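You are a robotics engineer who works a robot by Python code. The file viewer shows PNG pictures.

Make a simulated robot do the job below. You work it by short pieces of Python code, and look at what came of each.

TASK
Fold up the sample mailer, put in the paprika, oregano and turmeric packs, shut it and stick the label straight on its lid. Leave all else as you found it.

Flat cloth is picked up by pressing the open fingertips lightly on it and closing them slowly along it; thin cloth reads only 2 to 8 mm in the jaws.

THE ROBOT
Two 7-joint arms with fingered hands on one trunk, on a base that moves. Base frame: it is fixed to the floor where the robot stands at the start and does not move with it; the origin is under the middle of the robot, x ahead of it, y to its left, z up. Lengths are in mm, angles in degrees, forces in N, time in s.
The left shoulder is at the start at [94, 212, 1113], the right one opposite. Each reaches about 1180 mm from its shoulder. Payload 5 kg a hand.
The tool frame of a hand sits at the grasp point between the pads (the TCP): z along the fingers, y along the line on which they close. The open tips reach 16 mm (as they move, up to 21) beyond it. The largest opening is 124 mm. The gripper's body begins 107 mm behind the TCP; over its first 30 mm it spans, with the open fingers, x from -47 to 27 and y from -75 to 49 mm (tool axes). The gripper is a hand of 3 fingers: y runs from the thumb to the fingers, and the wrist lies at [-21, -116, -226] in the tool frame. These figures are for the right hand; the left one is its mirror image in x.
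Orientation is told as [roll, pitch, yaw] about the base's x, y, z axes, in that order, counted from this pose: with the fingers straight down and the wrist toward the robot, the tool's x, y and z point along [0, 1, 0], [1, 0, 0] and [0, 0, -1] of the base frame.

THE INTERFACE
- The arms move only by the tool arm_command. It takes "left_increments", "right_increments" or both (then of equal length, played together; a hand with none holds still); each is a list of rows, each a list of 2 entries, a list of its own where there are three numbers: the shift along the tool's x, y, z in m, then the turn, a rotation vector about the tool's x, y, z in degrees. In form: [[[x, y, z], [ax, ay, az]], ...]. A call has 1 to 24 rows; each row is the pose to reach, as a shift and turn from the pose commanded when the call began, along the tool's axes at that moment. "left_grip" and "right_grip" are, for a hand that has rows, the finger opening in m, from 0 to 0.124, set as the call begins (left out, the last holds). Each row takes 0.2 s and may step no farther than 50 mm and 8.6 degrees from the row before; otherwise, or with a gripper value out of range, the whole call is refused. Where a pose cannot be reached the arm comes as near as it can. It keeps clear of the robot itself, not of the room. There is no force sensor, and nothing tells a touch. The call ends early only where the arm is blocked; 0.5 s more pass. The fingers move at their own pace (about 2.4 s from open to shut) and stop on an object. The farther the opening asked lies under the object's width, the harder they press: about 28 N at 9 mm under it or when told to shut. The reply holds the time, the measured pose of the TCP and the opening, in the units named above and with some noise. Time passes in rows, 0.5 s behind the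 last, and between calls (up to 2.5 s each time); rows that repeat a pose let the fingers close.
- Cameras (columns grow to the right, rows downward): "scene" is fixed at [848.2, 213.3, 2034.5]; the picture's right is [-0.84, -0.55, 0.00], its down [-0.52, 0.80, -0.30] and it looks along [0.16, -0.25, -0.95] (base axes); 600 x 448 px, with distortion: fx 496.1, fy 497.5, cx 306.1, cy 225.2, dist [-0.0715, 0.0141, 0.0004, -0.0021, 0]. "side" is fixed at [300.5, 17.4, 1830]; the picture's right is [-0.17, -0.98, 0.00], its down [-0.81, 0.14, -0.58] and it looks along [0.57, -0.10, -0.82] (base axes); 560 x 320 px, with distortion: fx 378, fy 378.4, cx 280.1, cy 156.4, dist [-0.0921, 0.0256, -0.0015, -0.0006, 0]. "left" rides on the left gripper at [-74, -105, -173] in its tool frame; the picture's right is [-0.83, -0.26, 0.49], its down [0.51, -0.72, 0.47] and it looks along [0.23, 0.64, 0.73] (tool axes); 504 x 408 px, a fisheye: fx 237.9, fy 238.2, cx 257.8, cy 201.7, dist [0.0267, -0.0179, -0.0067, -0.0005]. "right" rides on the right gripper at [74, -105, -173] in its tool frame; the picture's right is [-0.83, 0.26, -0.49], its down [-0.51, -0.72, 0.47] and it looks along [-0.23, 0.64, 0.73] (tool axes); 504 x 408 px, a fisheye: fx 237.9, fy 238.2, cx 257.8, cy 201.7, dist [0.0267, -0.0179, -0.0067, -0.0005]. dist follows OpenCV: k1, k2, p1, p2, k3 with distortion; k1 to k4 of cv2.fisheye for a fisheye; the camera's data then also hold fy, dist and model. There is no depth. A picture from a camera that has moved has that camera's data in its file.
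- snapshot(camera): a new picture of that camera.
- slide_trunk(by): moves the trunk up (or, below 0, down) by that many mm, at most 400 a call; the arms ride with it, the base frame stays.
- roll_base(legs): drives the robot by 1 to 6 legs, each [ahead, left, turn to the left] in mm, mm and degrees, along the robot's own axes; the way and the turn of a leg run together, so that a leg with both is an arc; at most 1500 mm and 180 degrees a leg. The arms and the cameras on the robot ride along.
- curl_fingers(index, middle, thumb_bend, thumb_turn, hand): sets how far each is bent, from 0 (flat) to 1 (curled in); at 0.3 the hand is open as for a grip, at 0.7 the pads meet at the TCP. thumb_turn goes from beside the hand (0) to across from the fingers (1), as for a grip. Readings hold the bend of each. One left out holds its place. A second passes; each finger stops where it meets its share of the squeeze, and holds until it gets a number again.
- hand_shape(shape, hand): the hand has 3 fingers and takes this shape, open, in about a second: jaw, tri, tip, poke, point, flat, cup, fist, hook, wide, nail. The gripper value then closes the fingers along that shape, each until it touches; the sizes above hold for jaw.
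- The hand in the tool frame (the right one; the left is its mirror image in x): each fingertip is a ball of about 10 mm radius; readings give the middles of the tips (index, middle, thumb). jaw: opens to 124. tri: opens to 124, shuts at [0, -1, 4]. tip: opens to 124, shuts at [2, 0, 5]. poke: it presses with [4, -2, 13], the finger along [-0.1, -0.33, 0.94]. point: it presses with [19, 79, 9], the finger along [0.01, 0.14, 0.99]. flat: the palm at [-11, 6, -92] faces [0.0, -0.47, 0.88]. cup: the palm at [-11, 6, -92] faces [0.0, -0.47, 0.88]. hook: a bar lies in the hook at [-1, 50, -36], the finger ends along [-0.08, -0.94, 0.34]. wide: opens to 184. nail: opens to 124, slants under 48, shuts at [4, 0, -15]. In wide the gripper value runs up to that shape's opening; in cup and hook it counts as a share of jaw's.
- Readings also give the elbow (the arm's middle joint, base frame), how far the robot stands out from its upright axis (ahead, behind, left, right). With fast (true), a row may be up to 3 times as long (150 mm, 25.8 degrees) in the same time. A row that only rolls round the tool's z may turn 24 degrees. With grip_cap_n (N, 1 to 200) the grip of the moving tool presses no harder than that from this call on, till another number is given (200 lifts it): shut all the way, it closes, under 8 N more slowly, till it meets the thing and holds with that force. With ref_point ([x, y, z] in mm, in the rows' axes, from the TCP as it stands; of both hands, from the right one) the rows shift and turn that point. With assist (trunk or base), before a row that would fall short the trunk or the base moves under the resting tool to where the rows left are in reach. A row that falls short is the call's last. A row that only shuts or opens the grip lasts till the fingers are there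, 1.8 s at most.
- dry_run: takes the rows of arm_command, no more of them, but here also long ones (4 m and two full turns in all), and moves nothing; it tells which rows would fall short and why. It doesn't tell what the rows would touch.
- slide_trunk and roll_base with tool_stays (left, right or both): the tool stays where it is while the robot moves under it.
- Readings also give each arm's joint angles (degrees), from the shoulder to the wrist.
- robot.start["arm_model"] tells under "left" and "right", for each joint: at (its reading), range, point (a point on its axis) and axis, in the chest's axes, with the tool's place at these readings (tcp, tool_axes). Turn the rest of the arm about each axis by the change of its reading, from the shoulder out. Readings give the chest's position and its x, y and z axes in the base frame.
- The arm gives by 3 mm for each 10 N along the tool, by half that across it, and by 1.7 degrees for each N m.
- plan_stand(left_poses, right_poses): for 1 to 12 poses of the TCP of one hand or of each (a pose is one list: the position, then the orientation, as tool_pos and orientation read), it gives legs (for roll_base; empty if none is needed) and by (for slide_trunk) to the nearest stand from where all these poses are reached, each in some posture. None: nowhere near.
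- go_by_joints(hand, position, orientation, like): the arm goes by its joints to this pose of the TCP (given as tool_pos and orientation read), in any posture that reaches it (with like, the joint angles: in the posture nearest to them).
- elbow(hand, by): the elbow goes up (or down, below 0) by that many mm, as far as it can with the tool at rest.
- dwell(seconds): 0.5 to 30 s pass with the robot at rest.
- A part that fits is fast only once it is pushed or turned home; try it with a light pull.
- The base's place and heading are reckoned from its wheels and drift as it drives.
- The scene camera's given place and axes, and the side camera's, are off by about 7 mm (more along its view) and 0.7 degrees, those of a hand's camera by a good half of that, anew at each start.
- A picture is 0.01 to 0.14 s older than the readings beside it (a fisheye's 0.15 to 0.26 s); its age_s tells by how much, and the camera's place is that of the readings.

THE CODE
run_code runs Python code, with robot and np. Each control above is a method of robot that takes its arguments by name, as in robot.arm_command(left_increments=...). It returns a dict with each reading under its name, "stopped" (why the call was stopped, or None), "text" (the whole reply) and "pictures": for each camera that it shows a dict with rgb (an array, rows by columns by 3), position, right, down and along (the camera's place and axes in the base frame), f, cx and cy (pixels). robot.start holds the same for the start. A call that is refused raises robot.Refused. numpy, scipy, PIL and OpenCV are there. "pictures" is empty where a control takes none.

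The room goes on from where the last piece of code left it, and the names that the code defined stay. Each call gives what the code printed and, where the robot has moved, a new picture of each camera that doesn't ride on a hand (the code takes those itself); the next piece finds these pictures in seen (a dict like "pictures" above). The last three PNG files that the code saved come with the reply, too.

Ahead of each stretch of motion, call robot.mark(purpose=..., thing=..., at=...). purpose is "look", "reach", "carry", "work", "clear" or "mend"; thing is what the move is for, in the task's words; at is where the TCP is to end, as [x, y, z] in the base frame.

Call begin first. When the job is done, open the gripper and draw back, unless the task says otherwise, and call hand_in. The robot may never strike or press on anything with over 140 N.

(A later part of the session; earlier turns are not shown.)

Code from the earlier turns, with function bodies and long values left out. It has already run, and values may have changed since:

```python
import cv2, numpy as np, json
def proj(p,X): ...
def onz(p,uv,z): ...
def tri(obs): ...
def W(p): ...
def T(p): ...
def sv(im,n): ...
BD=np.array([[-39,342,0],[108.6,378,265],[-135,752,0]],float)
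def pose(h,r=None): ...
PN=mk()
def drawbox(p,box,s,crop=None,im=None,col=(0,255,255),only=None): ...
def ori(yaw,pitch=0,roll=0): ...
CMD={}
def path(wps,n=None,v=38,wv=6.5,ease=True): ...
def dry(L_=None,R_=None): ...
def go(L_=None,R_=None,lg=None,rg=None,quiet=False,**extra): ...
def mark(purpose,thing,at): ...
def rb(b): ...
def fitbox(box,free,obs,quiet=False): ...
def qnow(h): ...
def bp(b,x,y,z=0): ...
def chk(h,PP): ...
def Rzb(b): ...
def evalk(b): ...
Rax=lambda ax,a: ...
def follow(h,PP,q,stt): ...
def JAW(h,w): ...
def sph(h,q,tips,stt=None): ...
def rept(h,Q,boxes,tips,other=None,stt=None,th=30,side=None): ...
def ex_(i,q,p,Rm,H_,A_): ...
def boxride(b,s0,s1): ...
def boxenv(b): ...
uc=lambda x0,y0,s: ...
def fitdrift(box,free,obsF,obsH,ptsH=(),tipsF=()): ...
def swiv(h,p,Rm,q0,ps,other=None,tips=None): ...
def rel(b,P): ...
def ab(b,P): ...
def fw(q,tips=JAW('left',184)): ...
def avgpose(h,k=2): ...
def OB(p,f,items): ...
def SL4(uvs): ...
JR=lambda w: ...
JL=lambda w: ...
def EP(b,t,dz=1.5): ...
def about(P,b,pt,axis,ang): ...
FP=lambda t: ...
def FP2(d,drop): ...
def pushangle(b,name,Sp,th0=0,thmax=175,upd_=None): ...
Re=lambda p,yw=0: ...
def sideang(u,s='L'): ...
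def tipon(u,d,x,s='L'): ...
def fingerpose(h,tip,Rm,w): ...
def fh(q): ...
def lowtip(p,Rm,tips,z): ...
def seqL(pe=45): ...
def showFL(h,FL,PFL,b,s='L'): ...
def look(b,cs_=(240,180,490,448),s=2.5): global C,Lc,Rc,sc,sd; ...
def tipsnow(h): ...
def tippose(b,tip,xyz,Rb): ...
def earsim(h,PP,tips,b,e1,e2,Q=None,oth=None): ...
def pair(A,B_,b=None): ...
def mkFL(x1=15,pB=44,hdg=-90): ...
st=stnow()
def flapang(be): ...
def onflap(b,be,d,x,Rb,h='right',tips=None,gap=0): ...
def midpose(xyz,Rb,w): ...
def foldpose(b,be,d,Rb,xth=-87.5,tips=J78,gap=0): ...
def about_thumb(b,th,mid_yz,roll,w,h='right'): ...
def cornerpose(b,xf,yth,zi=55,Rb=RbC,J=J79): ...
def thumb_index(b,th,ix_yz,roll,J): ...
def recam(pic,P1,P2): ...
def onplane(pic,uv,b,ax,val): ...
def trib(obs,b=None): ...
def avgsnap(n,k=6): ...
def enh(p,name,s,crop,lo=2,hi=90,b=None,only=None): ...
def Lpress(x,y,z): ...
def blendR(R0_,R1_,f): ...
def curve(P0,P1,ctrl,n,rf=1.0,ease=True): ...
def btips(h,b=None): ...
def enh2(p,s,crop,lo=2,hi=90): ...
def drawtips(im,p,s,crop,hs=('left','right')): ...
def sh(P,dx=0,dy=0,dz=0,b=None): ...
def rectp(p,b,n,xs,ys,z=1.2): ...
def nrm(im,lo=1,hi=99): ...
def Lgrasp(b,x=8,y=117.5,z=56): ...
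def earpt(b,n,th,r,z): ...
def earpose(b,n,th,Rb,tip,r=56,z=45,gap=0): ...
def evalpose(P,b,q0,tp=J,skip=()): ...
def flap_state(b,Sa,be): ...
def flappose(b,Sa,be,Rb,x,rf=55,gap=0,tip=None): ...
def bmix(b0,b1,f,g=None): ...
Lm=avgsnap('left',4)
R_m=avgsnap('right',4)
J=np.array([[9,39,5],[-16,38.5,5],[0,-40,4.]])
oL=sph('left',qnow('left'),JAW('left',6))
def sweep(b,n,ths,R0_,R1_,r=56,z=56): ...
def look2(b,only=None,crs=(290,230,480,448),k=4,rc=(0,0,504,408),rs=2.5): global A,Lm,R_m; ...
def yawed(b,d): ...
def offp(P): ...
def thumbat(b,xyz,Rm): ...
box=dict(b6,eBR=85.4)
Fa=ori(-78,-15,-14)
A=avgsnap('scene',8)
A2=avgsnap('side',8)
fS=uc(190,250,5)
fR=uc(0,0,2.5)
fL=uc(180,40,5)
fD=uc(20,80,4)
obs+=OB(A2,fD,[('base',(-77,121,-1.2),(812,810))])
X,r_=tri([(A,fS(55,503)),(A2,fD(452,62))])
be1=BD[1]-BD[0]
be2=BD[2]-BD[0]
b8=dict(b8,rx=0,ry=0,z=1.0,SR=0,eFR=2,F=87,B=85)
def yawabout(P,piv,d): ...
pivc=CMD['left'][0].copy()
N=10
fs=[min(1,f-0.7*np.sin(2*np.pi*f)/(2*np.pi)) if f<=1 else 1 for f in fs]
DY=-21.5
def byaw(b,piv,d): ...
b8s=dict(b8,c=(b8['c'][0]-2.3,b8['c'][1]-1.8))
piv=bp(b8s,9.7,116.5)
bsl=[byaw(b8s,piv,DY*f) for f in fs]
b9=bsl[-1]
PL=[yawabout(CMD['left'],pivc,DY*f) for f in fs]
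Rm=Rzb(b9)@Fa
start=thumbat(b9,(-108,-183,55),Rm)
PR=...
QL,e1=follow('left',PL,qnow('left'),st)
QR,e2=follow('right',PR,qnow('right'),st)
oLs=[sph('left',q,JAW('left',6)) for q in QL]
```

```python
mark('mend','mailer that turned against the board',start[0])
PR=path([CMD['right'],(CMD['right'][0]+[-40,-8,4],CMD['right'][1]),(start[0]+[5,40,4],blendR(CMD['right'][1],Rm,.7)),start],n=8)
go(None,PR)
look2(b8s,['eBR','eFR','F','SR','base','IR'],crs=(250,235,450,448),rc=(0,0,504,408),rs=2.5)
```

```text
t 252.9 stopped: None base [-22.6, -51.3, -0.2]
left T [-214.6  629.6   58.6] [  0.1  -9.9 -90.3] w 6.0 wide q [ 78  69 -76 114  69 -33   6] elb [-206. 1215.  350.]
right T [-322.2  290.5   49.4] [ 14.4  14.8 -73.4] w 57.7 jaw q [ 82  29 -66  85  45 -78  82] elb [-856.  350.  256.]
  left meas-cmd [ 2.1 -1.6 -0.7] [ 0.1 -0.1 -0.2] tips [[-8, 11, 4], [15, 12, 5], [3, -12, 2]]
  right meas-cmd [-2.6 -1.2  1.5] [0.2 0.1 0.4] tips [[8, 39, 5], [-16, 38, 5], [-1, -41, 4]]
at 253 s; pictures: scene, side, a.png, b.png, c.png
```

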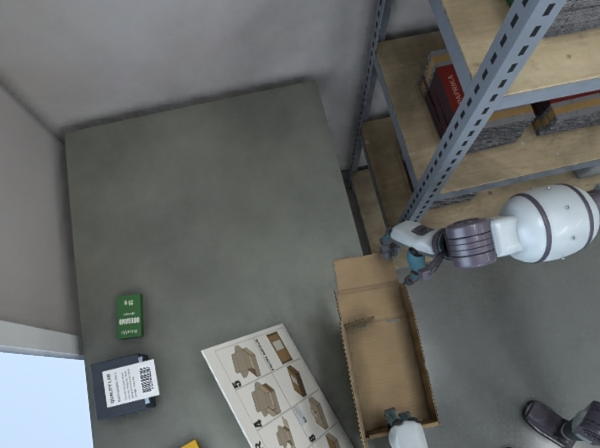

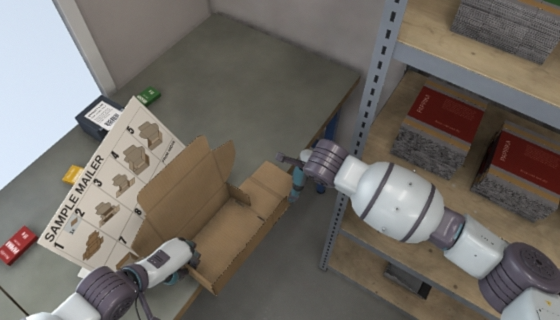

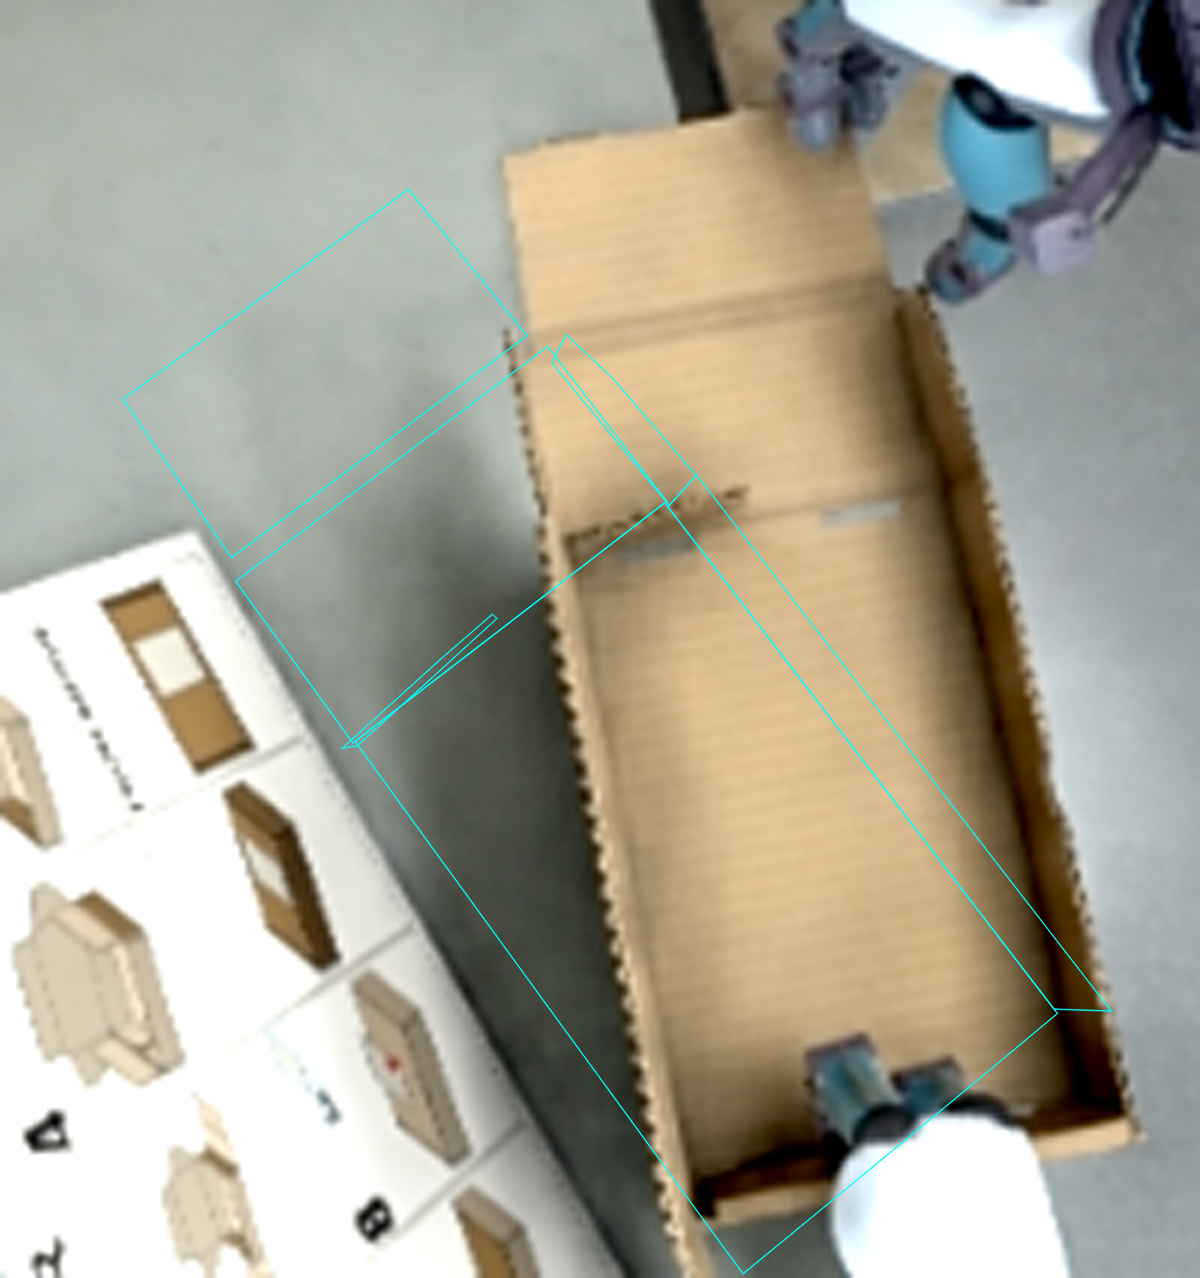

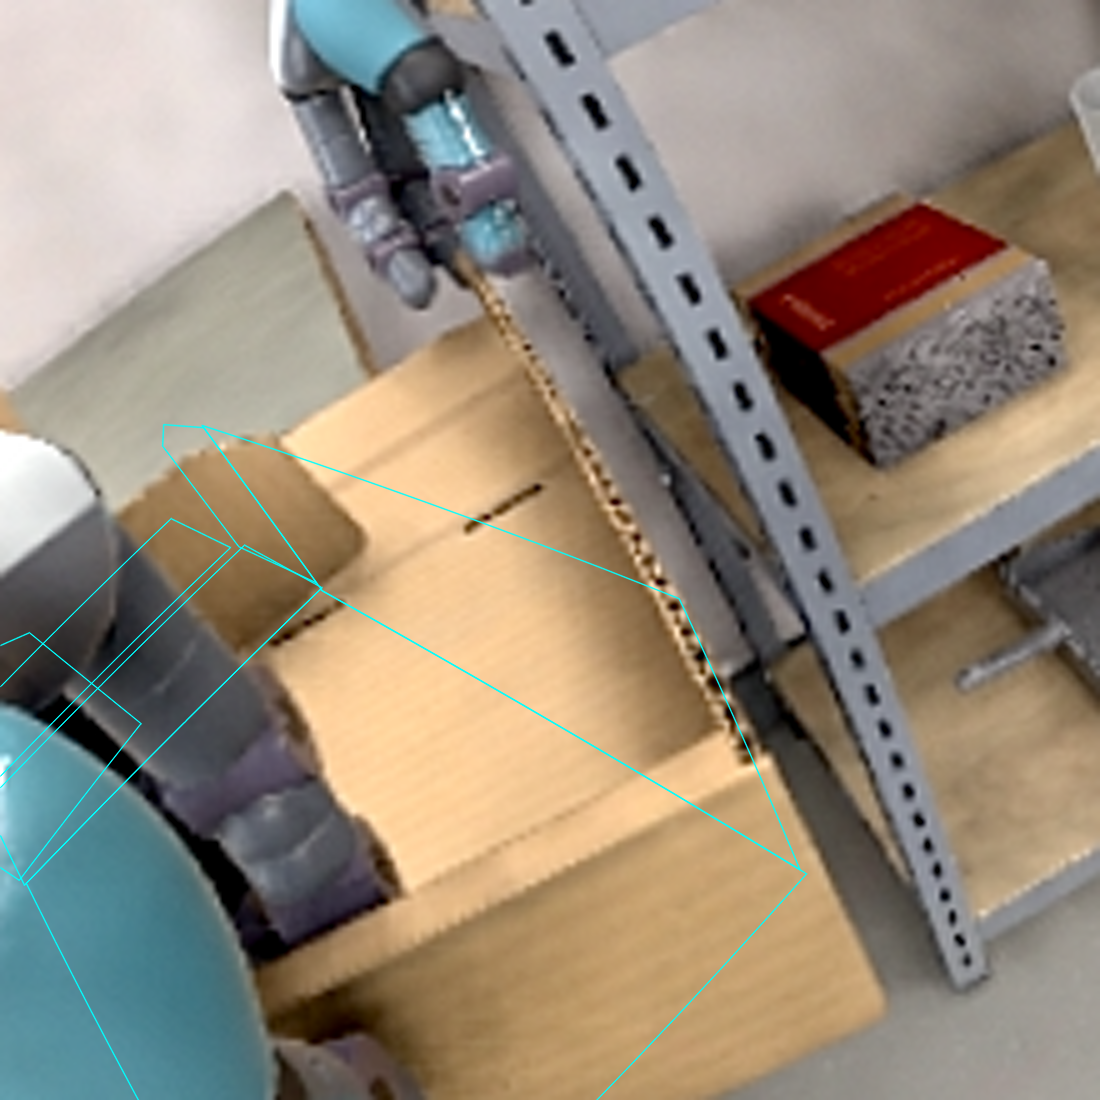

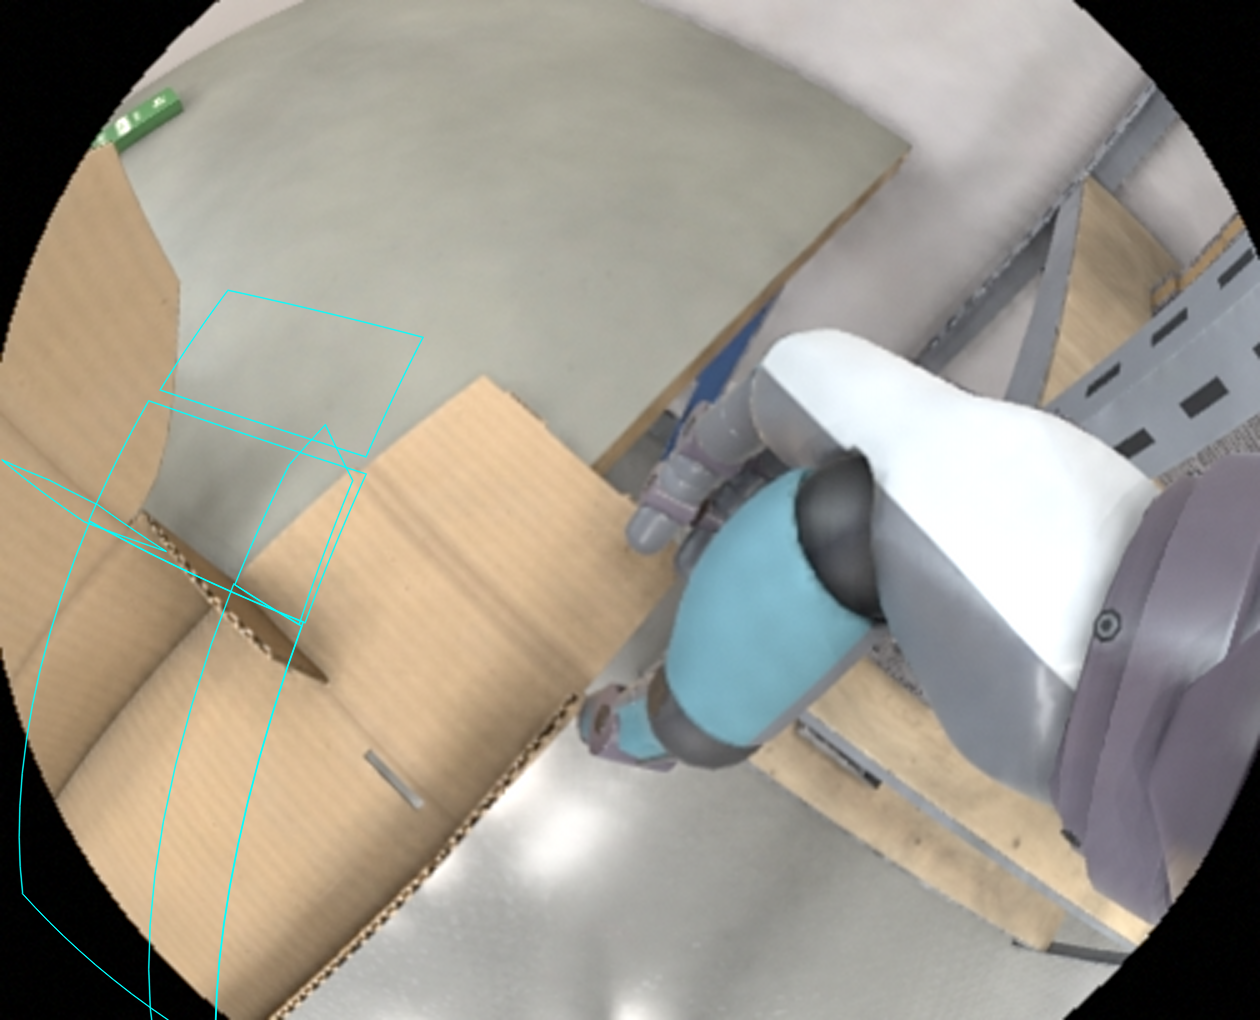

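```python
fS=uc(250,235,6); fR=uc(0,0,2.5); fL=uc(180,40,5)
obs=OB(A,fS,[('IR',(71.5,-281,1),(502,158)),('base',(-56.5,-114.5,1),(902,507)),('base',(-24.5,-114.5,1),(823,519)),('F',(-154,119,0),(1130,1112)),('eBR',(135,-187,0),(748,492))])
obs+=OB(R_m,fR,[('IR',(71.5,-281,1),(484,376)),('B',(154,-118,0),(144,514)),('base',(-56.5,-114.5,1),(422,805)),('base',(-24.5,-114.5,1),(367,752)),('eFR',(-136,-188,0),(577,696)),('eBR',(83,-187,0),(327,681))])
obs+=OB(Lm,fL,[('base',(-77,121,-1.2),(888,1005)),('SL',(-77,196.6,-1.2),(768,760)),('base',(-56.5,-114.5,1),(542,486)),('base',(-24.5,-114.5,1),(465,530)),('eBR',(83,-187,0),(366,540))])
box=fitbox(dict(b9,yaw=-5,c=(-235,513),F=90),['x','y','yaw','F','B','eFR','eBR'],obs)
print(btips('right'),btips('left'))
im=enh2(R_m,2.5,(0,0,504,408),2,95); drawbox(R_m,box,2.5,im=im); sv(im,'c.png')
```

```text
{'c': (-231.8, 513.5), 'yaw': -5.0, 'B': 87.4, 'lid': -1.0, 'F': 91.7, 'dL': 10.3, 'eBL': 90.0, 'eFL': 90.0, 'z': 1.0, 'SL': 89.5, 'TL': 90.0, 'IL': 90.0, 'dR': -2.2, 'eFR': 0.2, 'eBR': 85.8, 'SR': 0.0, 'rx': 0.0, 'ry': 0.0} res [[0.8, -1.4], [0.2, -0.8], [0.1, -0.4], [0.2, 2.8], [0.8, -0.2], [0.4, -2.0], [1.3, -0.5], [-1.6, -1.4], [-0.9, -1.8], [-0.9, 1.2], [-1.8, -1.4], [0.6, 0.4], [1.3, -0.0], [1.1, -1.6], [0.4, -1.1], [1.2, 0.0]]
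[[ -48.3 -261.4   36.6]
 [ -71.5 -267.2   31.3]
 [ -85.1 -192.6   56. ]] [[  0.5 104.9  56.6]
 [ 23.2 105.2  55.5]
 [  9.1 129.1  54.4]]
at 253 s; pictures: c.png
```

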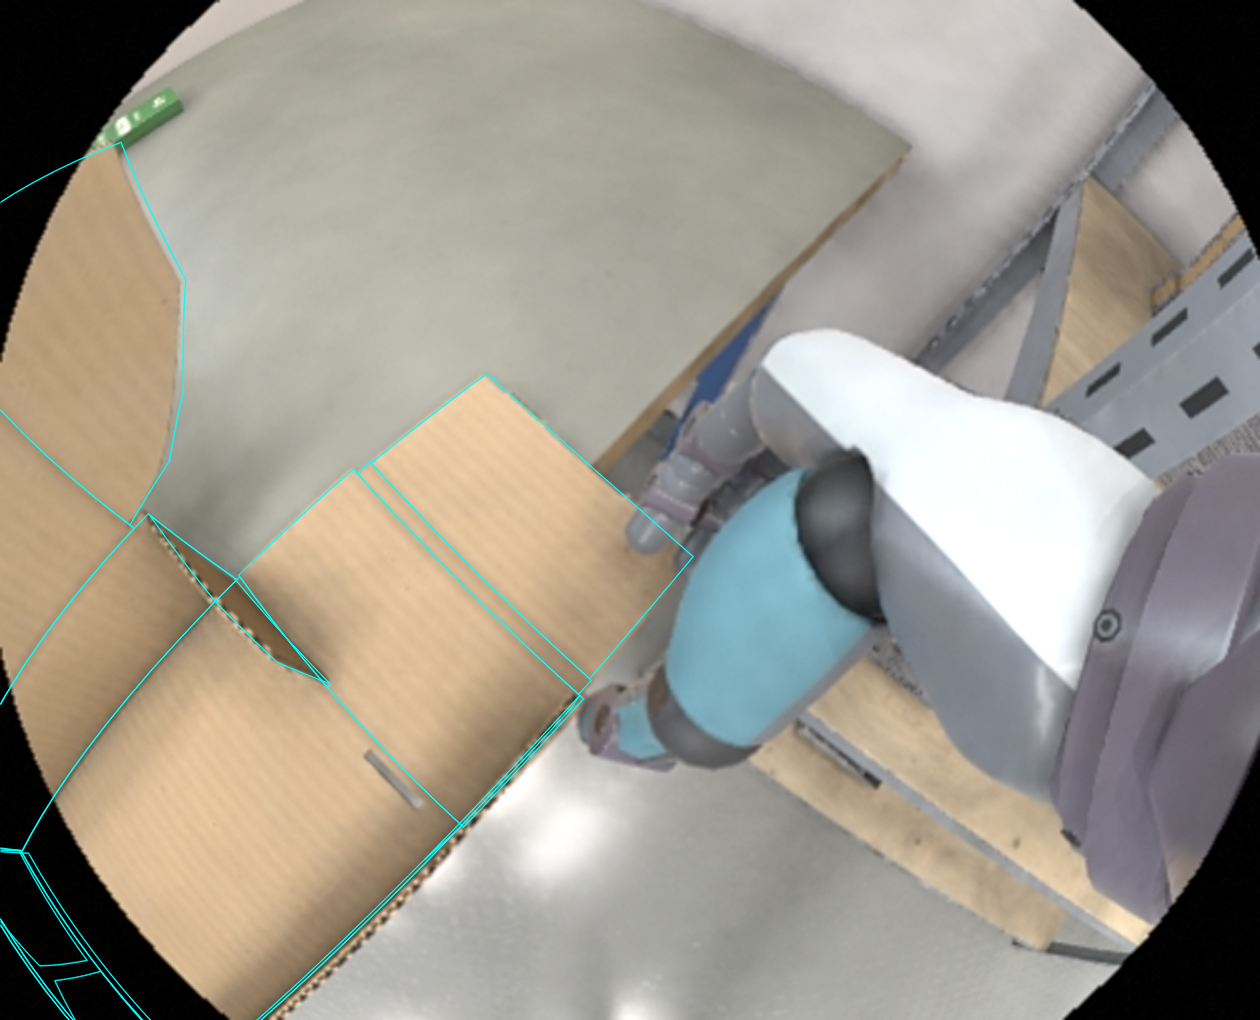

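```python
offR=np.array([-2.3,-0.8,1.2])
rr=lambda th:np.interp(th,[0,30,60,90,110,131],[63,58,53,52,55,60])
Rb0=Rzb(box).T@CMD['right'][1]; Fb=ori(-76,-18,-16)
def esw(b,th,r=None,z=53): return offp(earpose(b,'eFR',th,blendR(Rb0,Fb,min(max(th,0)/130,1)),J[2],r=r or rr(th),z=z))
PR=[thumbat(box,(-88,-188,55),CMD['right'][1]),thumbat(box,(-88,-182,54),CMD['right'][1])]+[esw(box,th) for th in (6,17,30,43,55)]
PL0=CMD['left']; PLup=PL0; PL=[sh(PL0,0,0,-4),sh(PL0,0,0,-8)]
print(chk('right',PR))
mark('work','fold the far front ear in',PR[-1][0])
go(PL,PR)
look2(dict(box,eFR=55),['eBR','eFR','F','SR','base','IR'],crs=(290,235,460,405),rc=(100,170,380,408),rs=4.5)
```

```text
(13, np.float64(0.4))
t 255.4 stopped: None base [-22.6, -51.3, -0.2]
left T [-215.6  630.3   57.7] [  0.3 -10.2 -90.4] w 6.8 wide q [ 78  69 -76 114  68 -32   6] elb [-205. 1216.  352.]
right T [-272.2  322.5   44.2] [ 15.5  15.2 -74.2] w 58.3 jaw q [ 82  23 -66  80  44 -78  84] elb [-805.  368.  248.]
  left meas-cmd [ 1.  -0.9  6.4] [-0.2 -0.3 -0.3] tips [[-8, 11, 4], [14, 11, 6], [2, -12, 3]]
  right meas-cmd [-1.6  0.8  0.8] [-0.5 -0.2  0.5] tips [[8, 39, 5], [-16, 38, 5], [-1, -41, 4]]
at 255 s; pictures: scene, side, a.png, b.png, c.png
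```

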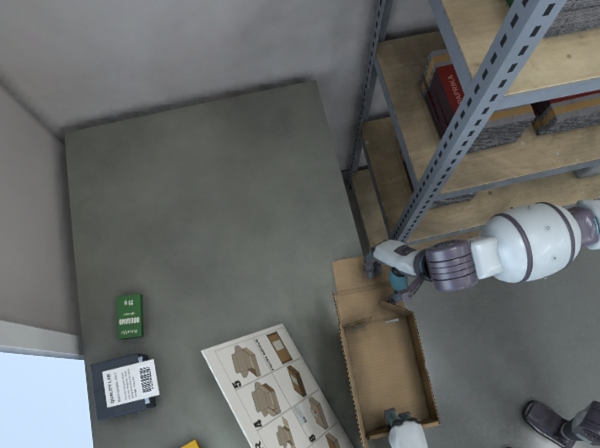

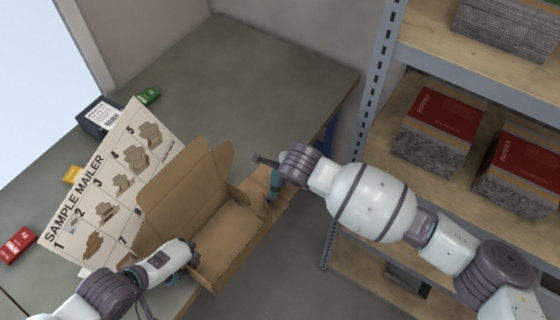

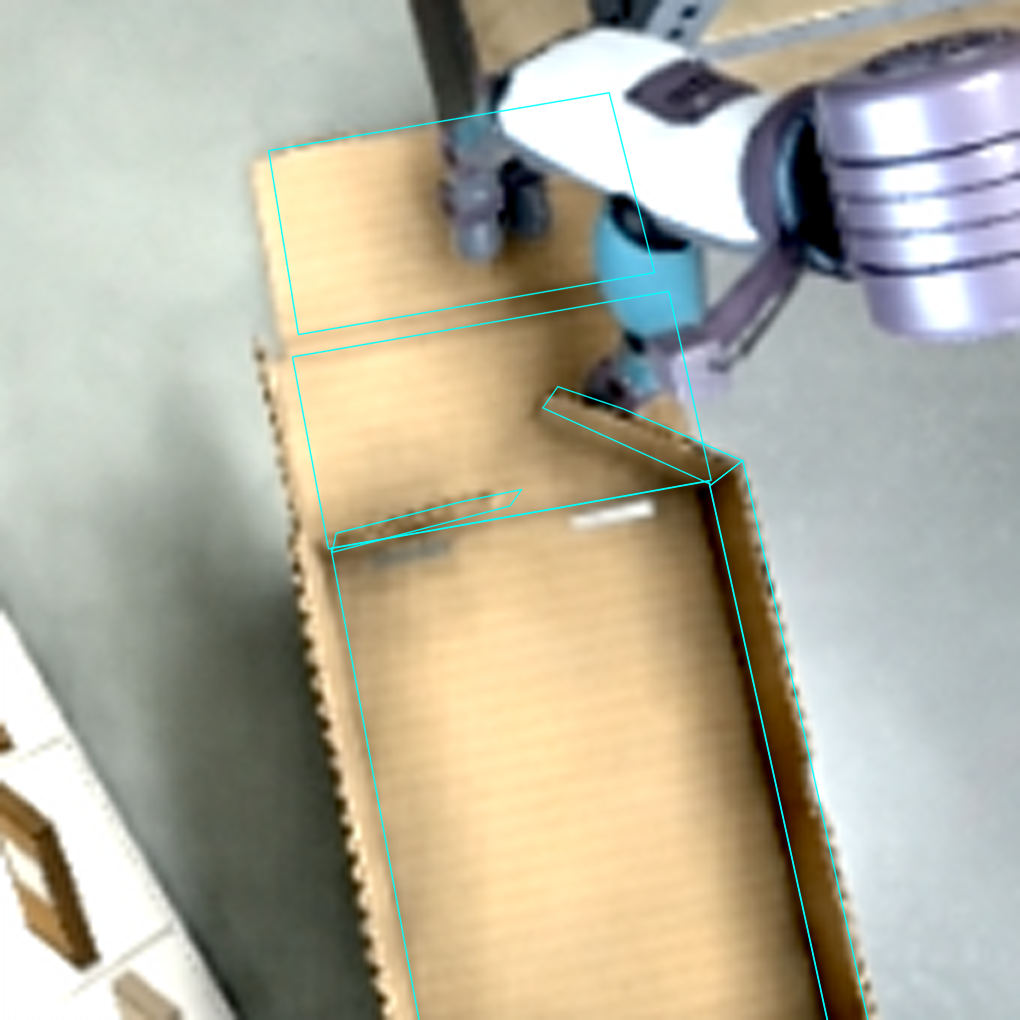

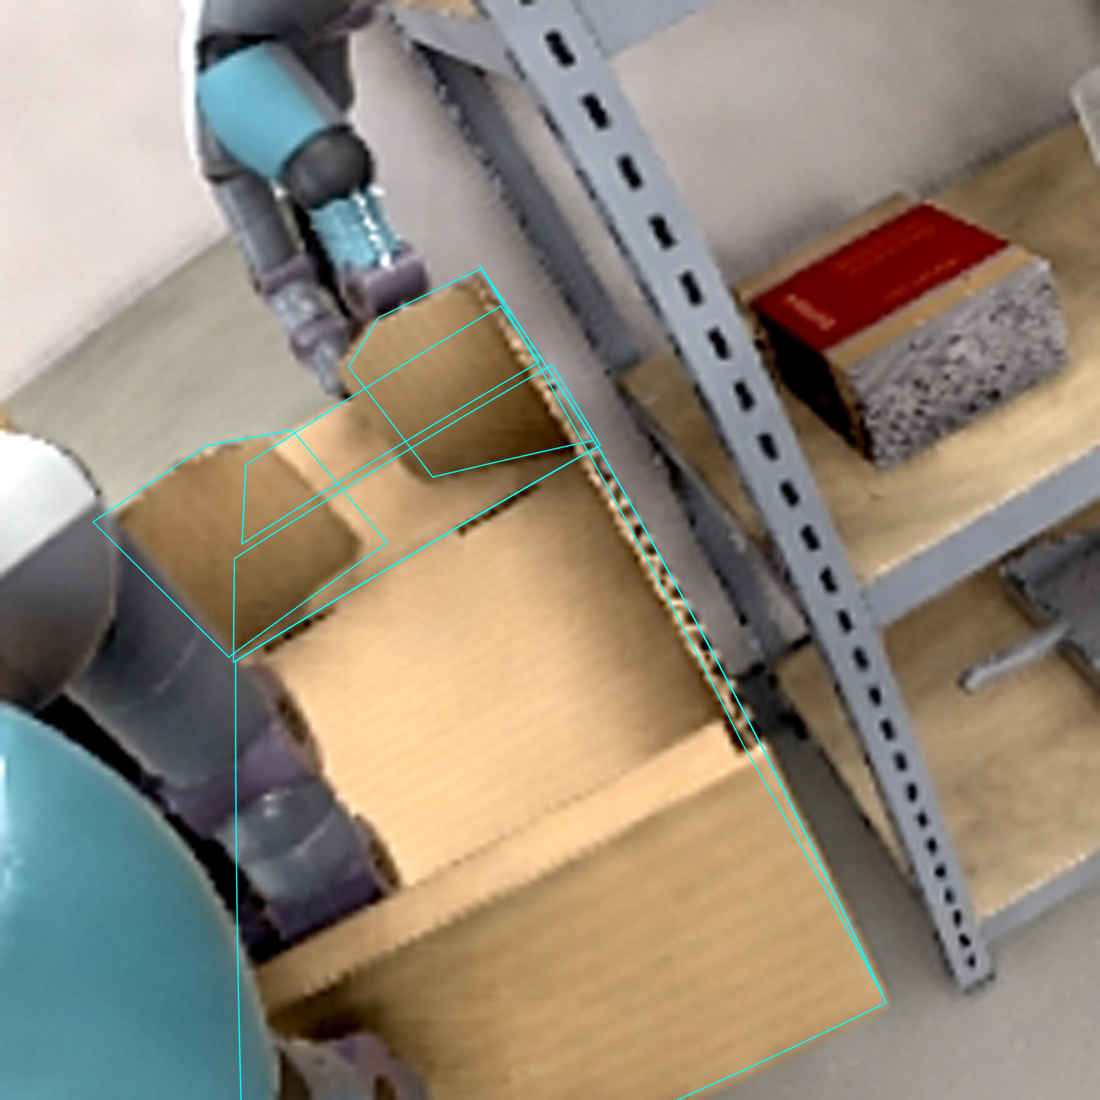

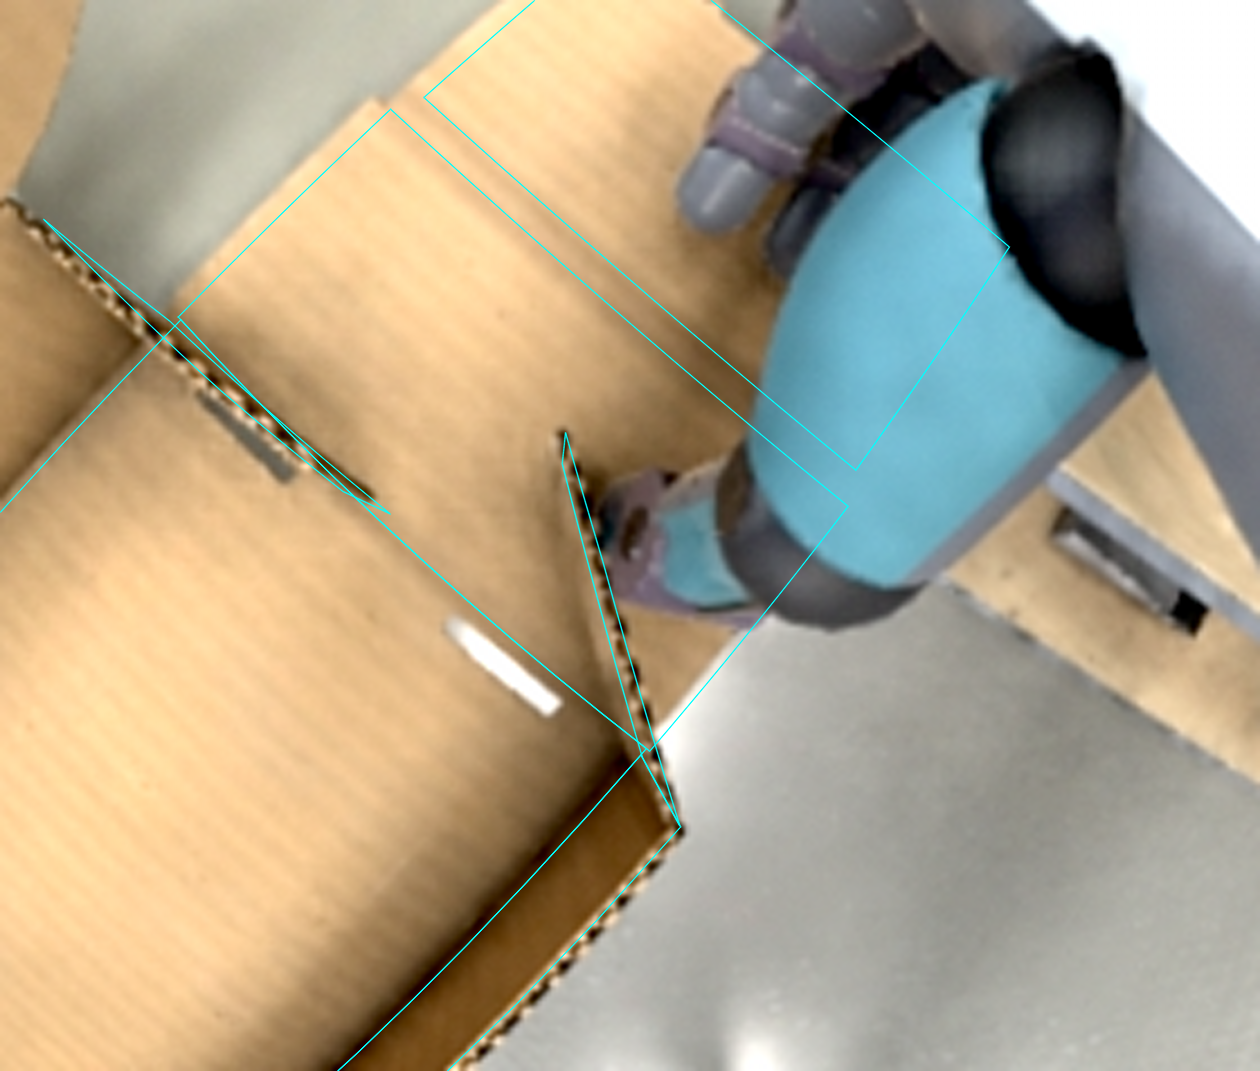

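```python
box=yawed(box,0.4); box['F']=91; box['B']=85
PR=[esw(box,th) for th in (66,82,98,112,122,128,131)]
go(None,PR)
look2(dict(box,eFR=131),['eBR','eFR','F','SR','base','B'],crs=(290,235,460,405),rc=(100,170,380,408),rs=4.5)
```

```text
t 257.1 stopped: None base [-22.6, -51.3, -0.2]
left T [-215.8  630.3   57.6] [  0.3 -10.3 -90.5] w 7.2 wide q [ 78  69 -76 114  68 -32   5] elb [-205. 1217.  349.]
right T [-251.9  391.1   45.3] [ 16.9  17.3 -75.2] w 57.8 jaw q [ 81  20 -67  84  42 -82  91] elb [-789.  384.  235.]
  left meas-cmd [ 0.9 -0.9  6.3] [-0.3 -0.3 -0.4] tips [[-8, 11, 4], [16, 12, 4], [2, -12, 3]]
  right meas-cmd [-2.6  0.3  2.9] [ 0.  -0.1  0.3] tips [[8, 39, 5], [-16, 38, 5], [1, -40, 3]]
at 257 s; pictures: scene, side, a.png, b.png, c.png
```

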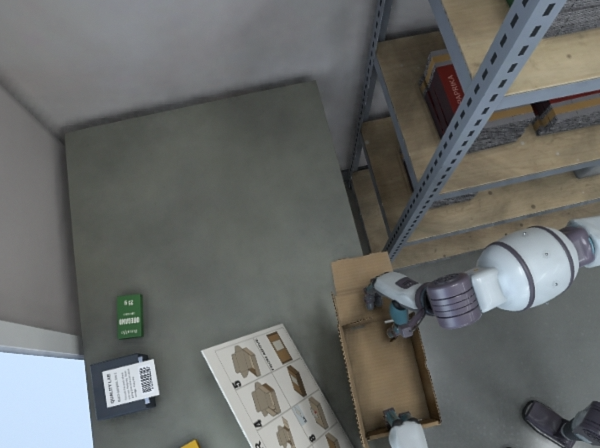

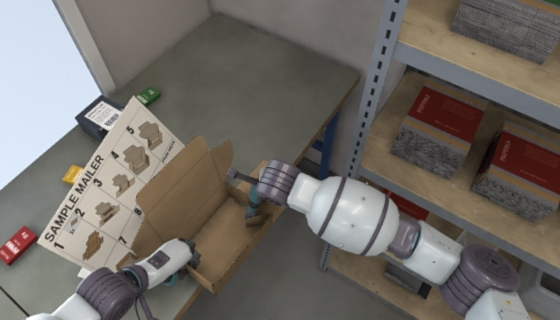

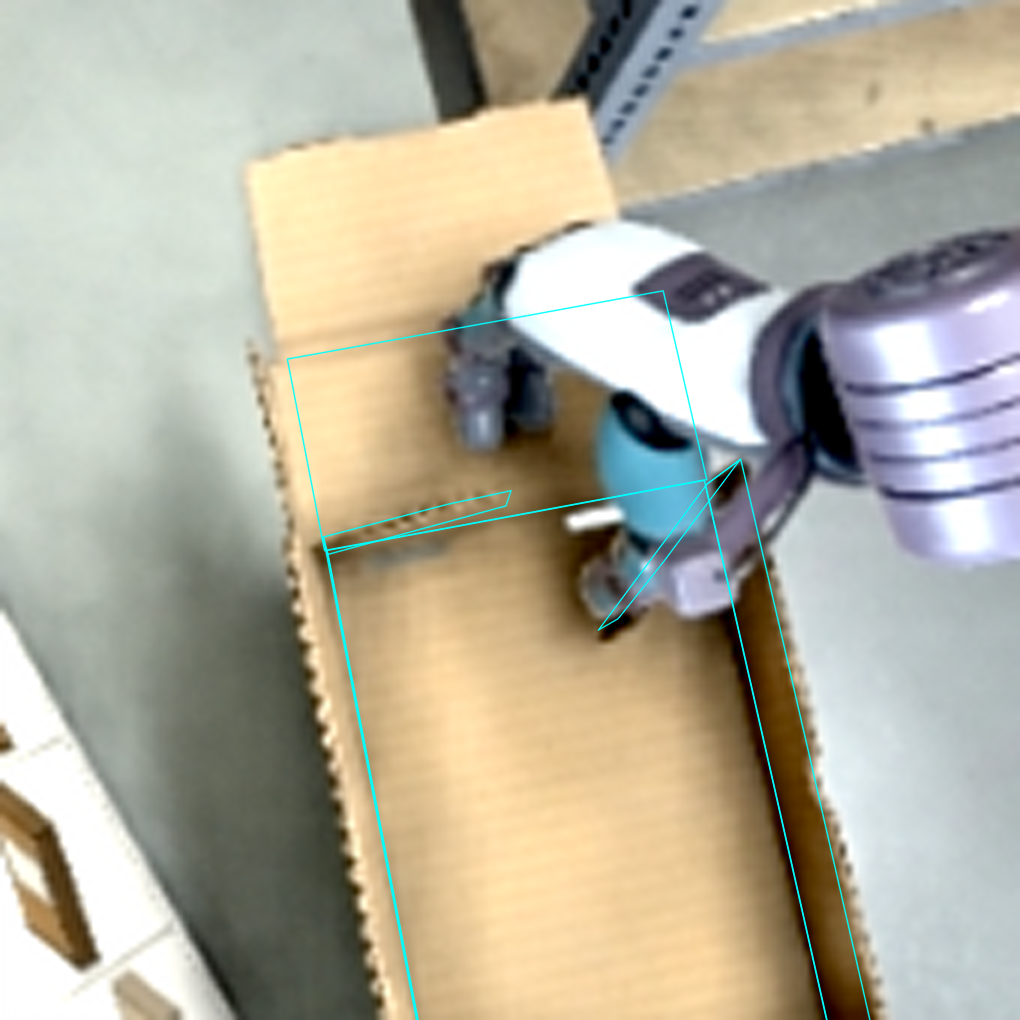

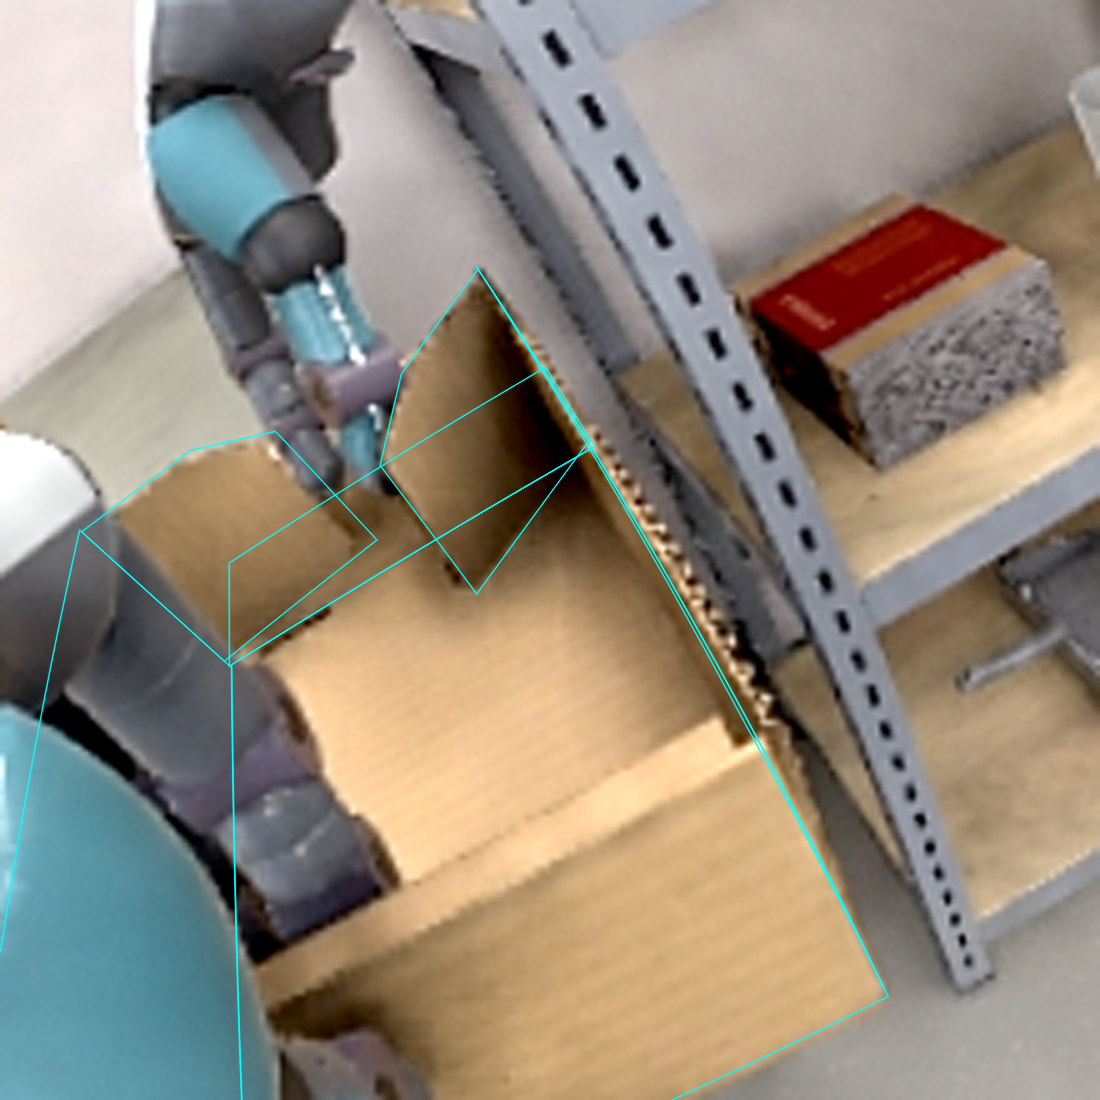

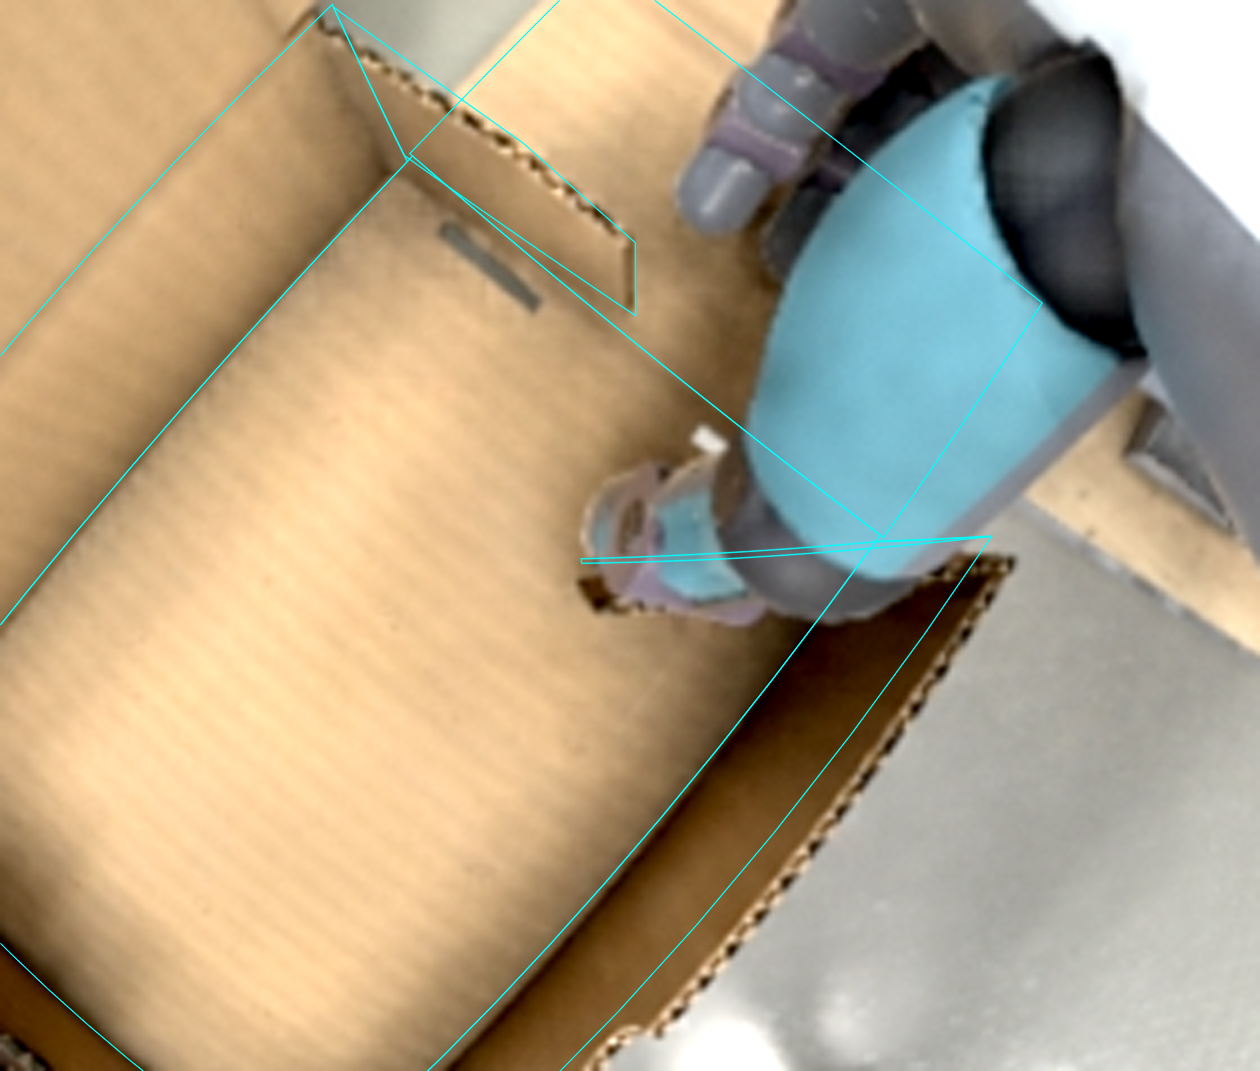

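```python
for k,sg,sy in (('eFR',-1,-1),('eBR',1,-1),('eFL',-1,1),('eBL',1,1)):
    PN[k]=(PN[k][0],PN[k][1],PN[k][2],[(sg*79,sy*118),(sg*84,sy*188),(sg*136,sy*188),(sg*149,sy*165),(sg*152,sy*118)])
fS=uc(290,235,6); fR=uc(100,170,4.5); fL=uc(180,40,5)
obs=OB(A,fS,[('IR',(71.5,-281,1),(245,163)),('IR',(-71.5,-281,1),(585,98))])
obs+=OB(R_m,fR,[('B',(154,-118,0),(316,18)),('base',(56.5,-114.5,1),(443,228)),('base',(24.5,-114.5,1),(539,307)),('base',(-24.5,-114.5,1),(697,432)),('F',(-154,-118,0),(1012,563)),('eFR',(-136,-188,0),(601,606)),('eFR',(-84,-188,0),(585,582)),('eBR',(136,-188,0),(628,245)),('eBR',(84,-188,0),(630,308))])
obs+=OB(Lm,fL,[('base',(-77,121,-1.2),(888,997)),('eFR',(-84,-188,0),(462,588))])
b6=fitbox(dict(box,eFR=131),['x','y','yaw','F','B','eFR','eBR'],obs); print(btips('right',b6))
```

```text
{'c': (-231.5, 516.3), 'yaw': -3.9, 'B': 86.5, 'lid': -1.0, 'F': 86.2, 'dL': 10.3, 'eBL': 90.0, 'eFL': 90.0, 'z': 1.0, 'SL': 89.5, 'TL': 90.0, 'IL': 90.0, 'dR': -2.2, 'eFR': 133.2, 'eBR': 83.8, 'SR': 0.0, 'rx': 0.0, 'ry': 0.0} res [[1.7, -0.2], [2.1, -0.2], [1.2, 0.6], [-0.5, -0.5], [-0.3, -0.2], [-0.5, -0.2], [-0.7, -0.3], [1.2, -0.1], [0.0, -0.4], [-0.5, -0.8], [-1.4, -0.1], [4.2, 1.1], [2.6, -2.9]]
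[[   8.7 -158.2   31.3]
 [ -14.6 -162.2   25.1]
 [ -22.9  -88.4   54.5]]
at 257 s; pictures: none, as the robot has not moved
```

```python
box=dict(b6,eFR=87); J4=JAW('right',44)+[0,0,0.5]; print(J4)
def stroke(b,tab,tip):
    seq=[];bs=[]
    for Sa,be,hd,pit,ro,x,rf,gap in tab:
        P,bb=flappose(b,Sa,be,ori(hd,pit,ro),x,rf=rf,gap=gap,tip=tip); seq.append(P); bs.append(dict(bb,eFR=87 if Sa<80 else 90,eBR=84 if Sa<80 else 90))
    return seq,bs
tab=[(0,0,-92,-3,-52,-58,42,17),(8,7,-92,-3,-51,-56,45,11),(20,17,-92,-5,-47,-52,50,10),(32,28,-92,-7,-42,-46,54,8),(44,37,-91,-9,-36,-38,55,5),(60,37,-90,-12,-28,-26,55,1),(76,37,-90,-14,-22,-13,54,0),(90,39,-90,-15,-17,-2,52,0),(90,60,-90,-15,-14,5,48,0),(90,80,-90,-16,-12,9,46,0),(90,100,-90,-15,-10,10,45,0),(90,118,-90,-10,-10,10,45,0),(90,132,-90,-4,-10,10,45,0)]
seq,bs=stroke(box,tab,J4[2])
out=[CMD['right'],thumbat(box,(-20,-112,55),CMD['right'][1]),thumbat(box,(-24,-140,56),CMD['right'][1])]
pre=(seq[0][0]+Rzb(box)@[-36,0,4],seq[0][1])
mid=tippose(box,J4[2],(-75,-200,48),ori(-84,-10,-32)); mid2=tippose(box,J4[2],(-104,-235,5),ori(-90,-5,-47))
TR_=path(out+[mid,mid2,pre,seq[0]],n=15,ease=False)
Q,e=follow('right',TR_+seq,qnow('right'),st); print(e,chk('right',TR_+seq)); rept('right',Q,[box]*15+bs,J4,other=oL,th=12)
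for P in seq[-6:]: print([rel(box,(P[0]+P[1]@t_,P[1]))[0].round().tolist() for t_ in J4])
```

```text
[[  8.35483871  31.64516129   5.5       ]
 [-16.          32.           5.5       ]
 [  0.         -32.64516129   3.5       ]]
0.06598234936874649 (44, np.float64(8.8))
0 [-6, -149, 46] [82, 19, -66, 80, 43, -80, 89] table:17 | eFR:-12#25
1 [-9, -173, 47] [82, 20, -66, 78, 44, -79, 87] table:19 | eFR:9#25
2 [-16, -188, 47] [81, 22, -65, 80, 42, -77, 88] table:22 | 
3 [-28, -201, 47] [79, 25, -65, 84, 40, -75, 92] table:27 | 
4 [-41, -211, 46] [78, 28, -64, 87, 37, -73, 95] table:33 | 
5 [-55, -220, 46] [76, 30, -63, 90, 34, -71, 98] table:42 | 
6 [-67, -229, 46] [74, 32, -62, 93, 31, -68, 102]  | 
7 [-77, -238, 45] [72, 34, -61, 95, 27, -66, 105]  | 
8 [-87, -246, 38] [69, 35, -61, 96, 23, -63, 109] shelf:45 | 
9 [-96, -254, 29] [66, 37, -60, 97, 19, -61, 113] shelf:35 | 
10 [-103, -261, 16] [63, 37, -59, 97, 14, -58, 117] shelf:29 | 
11 [-104, -269, 4] [61, 37, -57, 96, 8, -55, 122] shelf:25 | 
12 [-100, -278, -17] [58, 35, -56, 93, 2, -51, 126] shelf:20 | 
13 [-88, -280, -24] [58, 33, -56, 91, -1, -50, 128] shelf:19 | 
14 [-61, -280, -26] [59, 30, -56, 87, -2, -50, 128] shelf:30 table:38 | IR:0#24
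15 [-61, -280, -26] [59, 30, -56, 87, -2, -50, 128] shelf:30 table:38 | IR:0#24
16 [-59, -286, 5] [62, 31, -56, 89, 2, -53, 125] shelf:27 table:37 | IR:-5#24
17 [-54, -285, 45] [66, 32, -57, 91, 11, -58, 119] shelf:32 | IR:-9#24
18 [-47, -267, 84] [71, 31, -58, 93, 18, -66, 114]  | IR:-12#24
19 [-38, -236, 112] [75, 29, -59, 94, 25, -74, 110]  | IR:-5#24
20 [-24, -198, 129] [80, 25, -60, 92, 32, -83, 106]  | IR:-2#25
21 [-11, -160, 134] [82, 20, -61, 89, 35, -90, 105]  | IR:0#26
22 [-1, -126, 128] [84, 16, -63, 87, 36, -95, 105]  | IR:0#26
23 [6, -112, 114] [84, 14, -64, 84, 36, -97, 104]  | IR:0#26
24 [10, -104, 98] [84, 12, -65, 82, 37, -97, 104]  | eFR:12#19 eBR:9#13 SR:2#19 TR:2#19 IR:0#26
25 [11, -99, 80] [84, 11, -66, 80, 36, -97, 104]  | eFR:2#19 eBR:-1#13 SR:-3#13 TR:1#13 IR:0#26
26 [10, -100, 66] [83, 11, -69, 80, 32, -98, 106] table:43 | eFR:3#19 eBR:1#13 SR:-1#13 TR:10#12 IR:0#26
27 [10, -103, 57] [84, 10, -72, 81, 27, -99, 108] table:37 oth:78 | eFR:7#19 eBR:6#13 SR:4#13 IR:0#26
[[11.0, -155.0, 118.0], [-12.0, -155.0, 110.0], [-2.0, -93.0, 133.0]]
[[18.0, -141.0, 103.0], [-6.0, -142.0, 97.0], [5.0, -80.0, 119.0]]
[[21.0, -132.0, 86.0], [-3.0, -133.0, 80.0], [9.0, -71.0, 103.0]]
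[[21.0, -128.0, 69.0], [-3.0, -129.0, 64.0], [10.0, -67.0, 85.0]]
[[21.0, -130.0, 57.0], [-3.0, -130.0, 53.0], [10.0, -67.0, 69.0]]
[[19.0, -135.0, 51.0], [-5.0, -135.0, 47.0], [10.0, -71.0, 56.0]]
at 257 s; pictures: none, as the robot has not moved
```

```python
J4=JAW('right',48)+[0,0,0.5]
PL0=CMD['left']; PLn=yawabout((PLup[0]+[10,0,0.5],PLup[1]),PLup[0]+[10,0,0],3)
bn=yawed(dict(box,c=(box['c'][0]+10,box['c'][1])),1.8)
mid=offp(tippose(bn,J4[2],(-72,-200,48),ori(-84,-10,-32)))
PR=path([CMD['right'],thumbat(box,(-20,-112,55),CMD['right'][1]),thumbat(box,(-22,-142,56),CMD['right'][1]),mid],n=9)
PL=[PL0]*2+[sh(PL0,0,0,4),sh(PL0,0,0,8.5)]+path([sh(PL0,0,0,8.5),PLn],n=5)
print(chk('right',PR),chk('left',PL))
mark('reach','far side flap, under its overhanging edge',PR[-1][0])
go(PL,PR,rg=48)
look2(bn,['eBR','eFR','F','SR','base','B','IR'],crs=(290,235,460,405),rc=(60,150,340,408),rs=4.5)
```

```text
(20, np.float64(4.0)) (4, np.float64(0.7))
t 260.2 stopped: None base [-22.6, -51.3, -0.2]
left T [-205.1  630.3   61.5] [  0.   -9.8 -87. ] w 5.5 wide q [ 78  69 -75 114  65 -34  11] elb [-202. 1218.  350.]
right T [-292.5  285.    45.2] [ 32.4   8.5 -80.7] w 46.7 jaw q [ 74  31 -62  90  31 -66 100] elb [-889.  370.  214.]
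  left meas-cmd [ 1.5 -0.9  1.7] [0.2 0.  0. ] tips [[-9, 12, 5], [16, 11, 4], [0, -12, 3]]
  right meas-cmd [-1.3  0.1  0.6] [0.  0.  0.1] tips [[8, 33, 4], [-16, 33, 5], [0, -36, 4]]
at 260 s; pictures: scene, side, a.png, b.png, c.png
```

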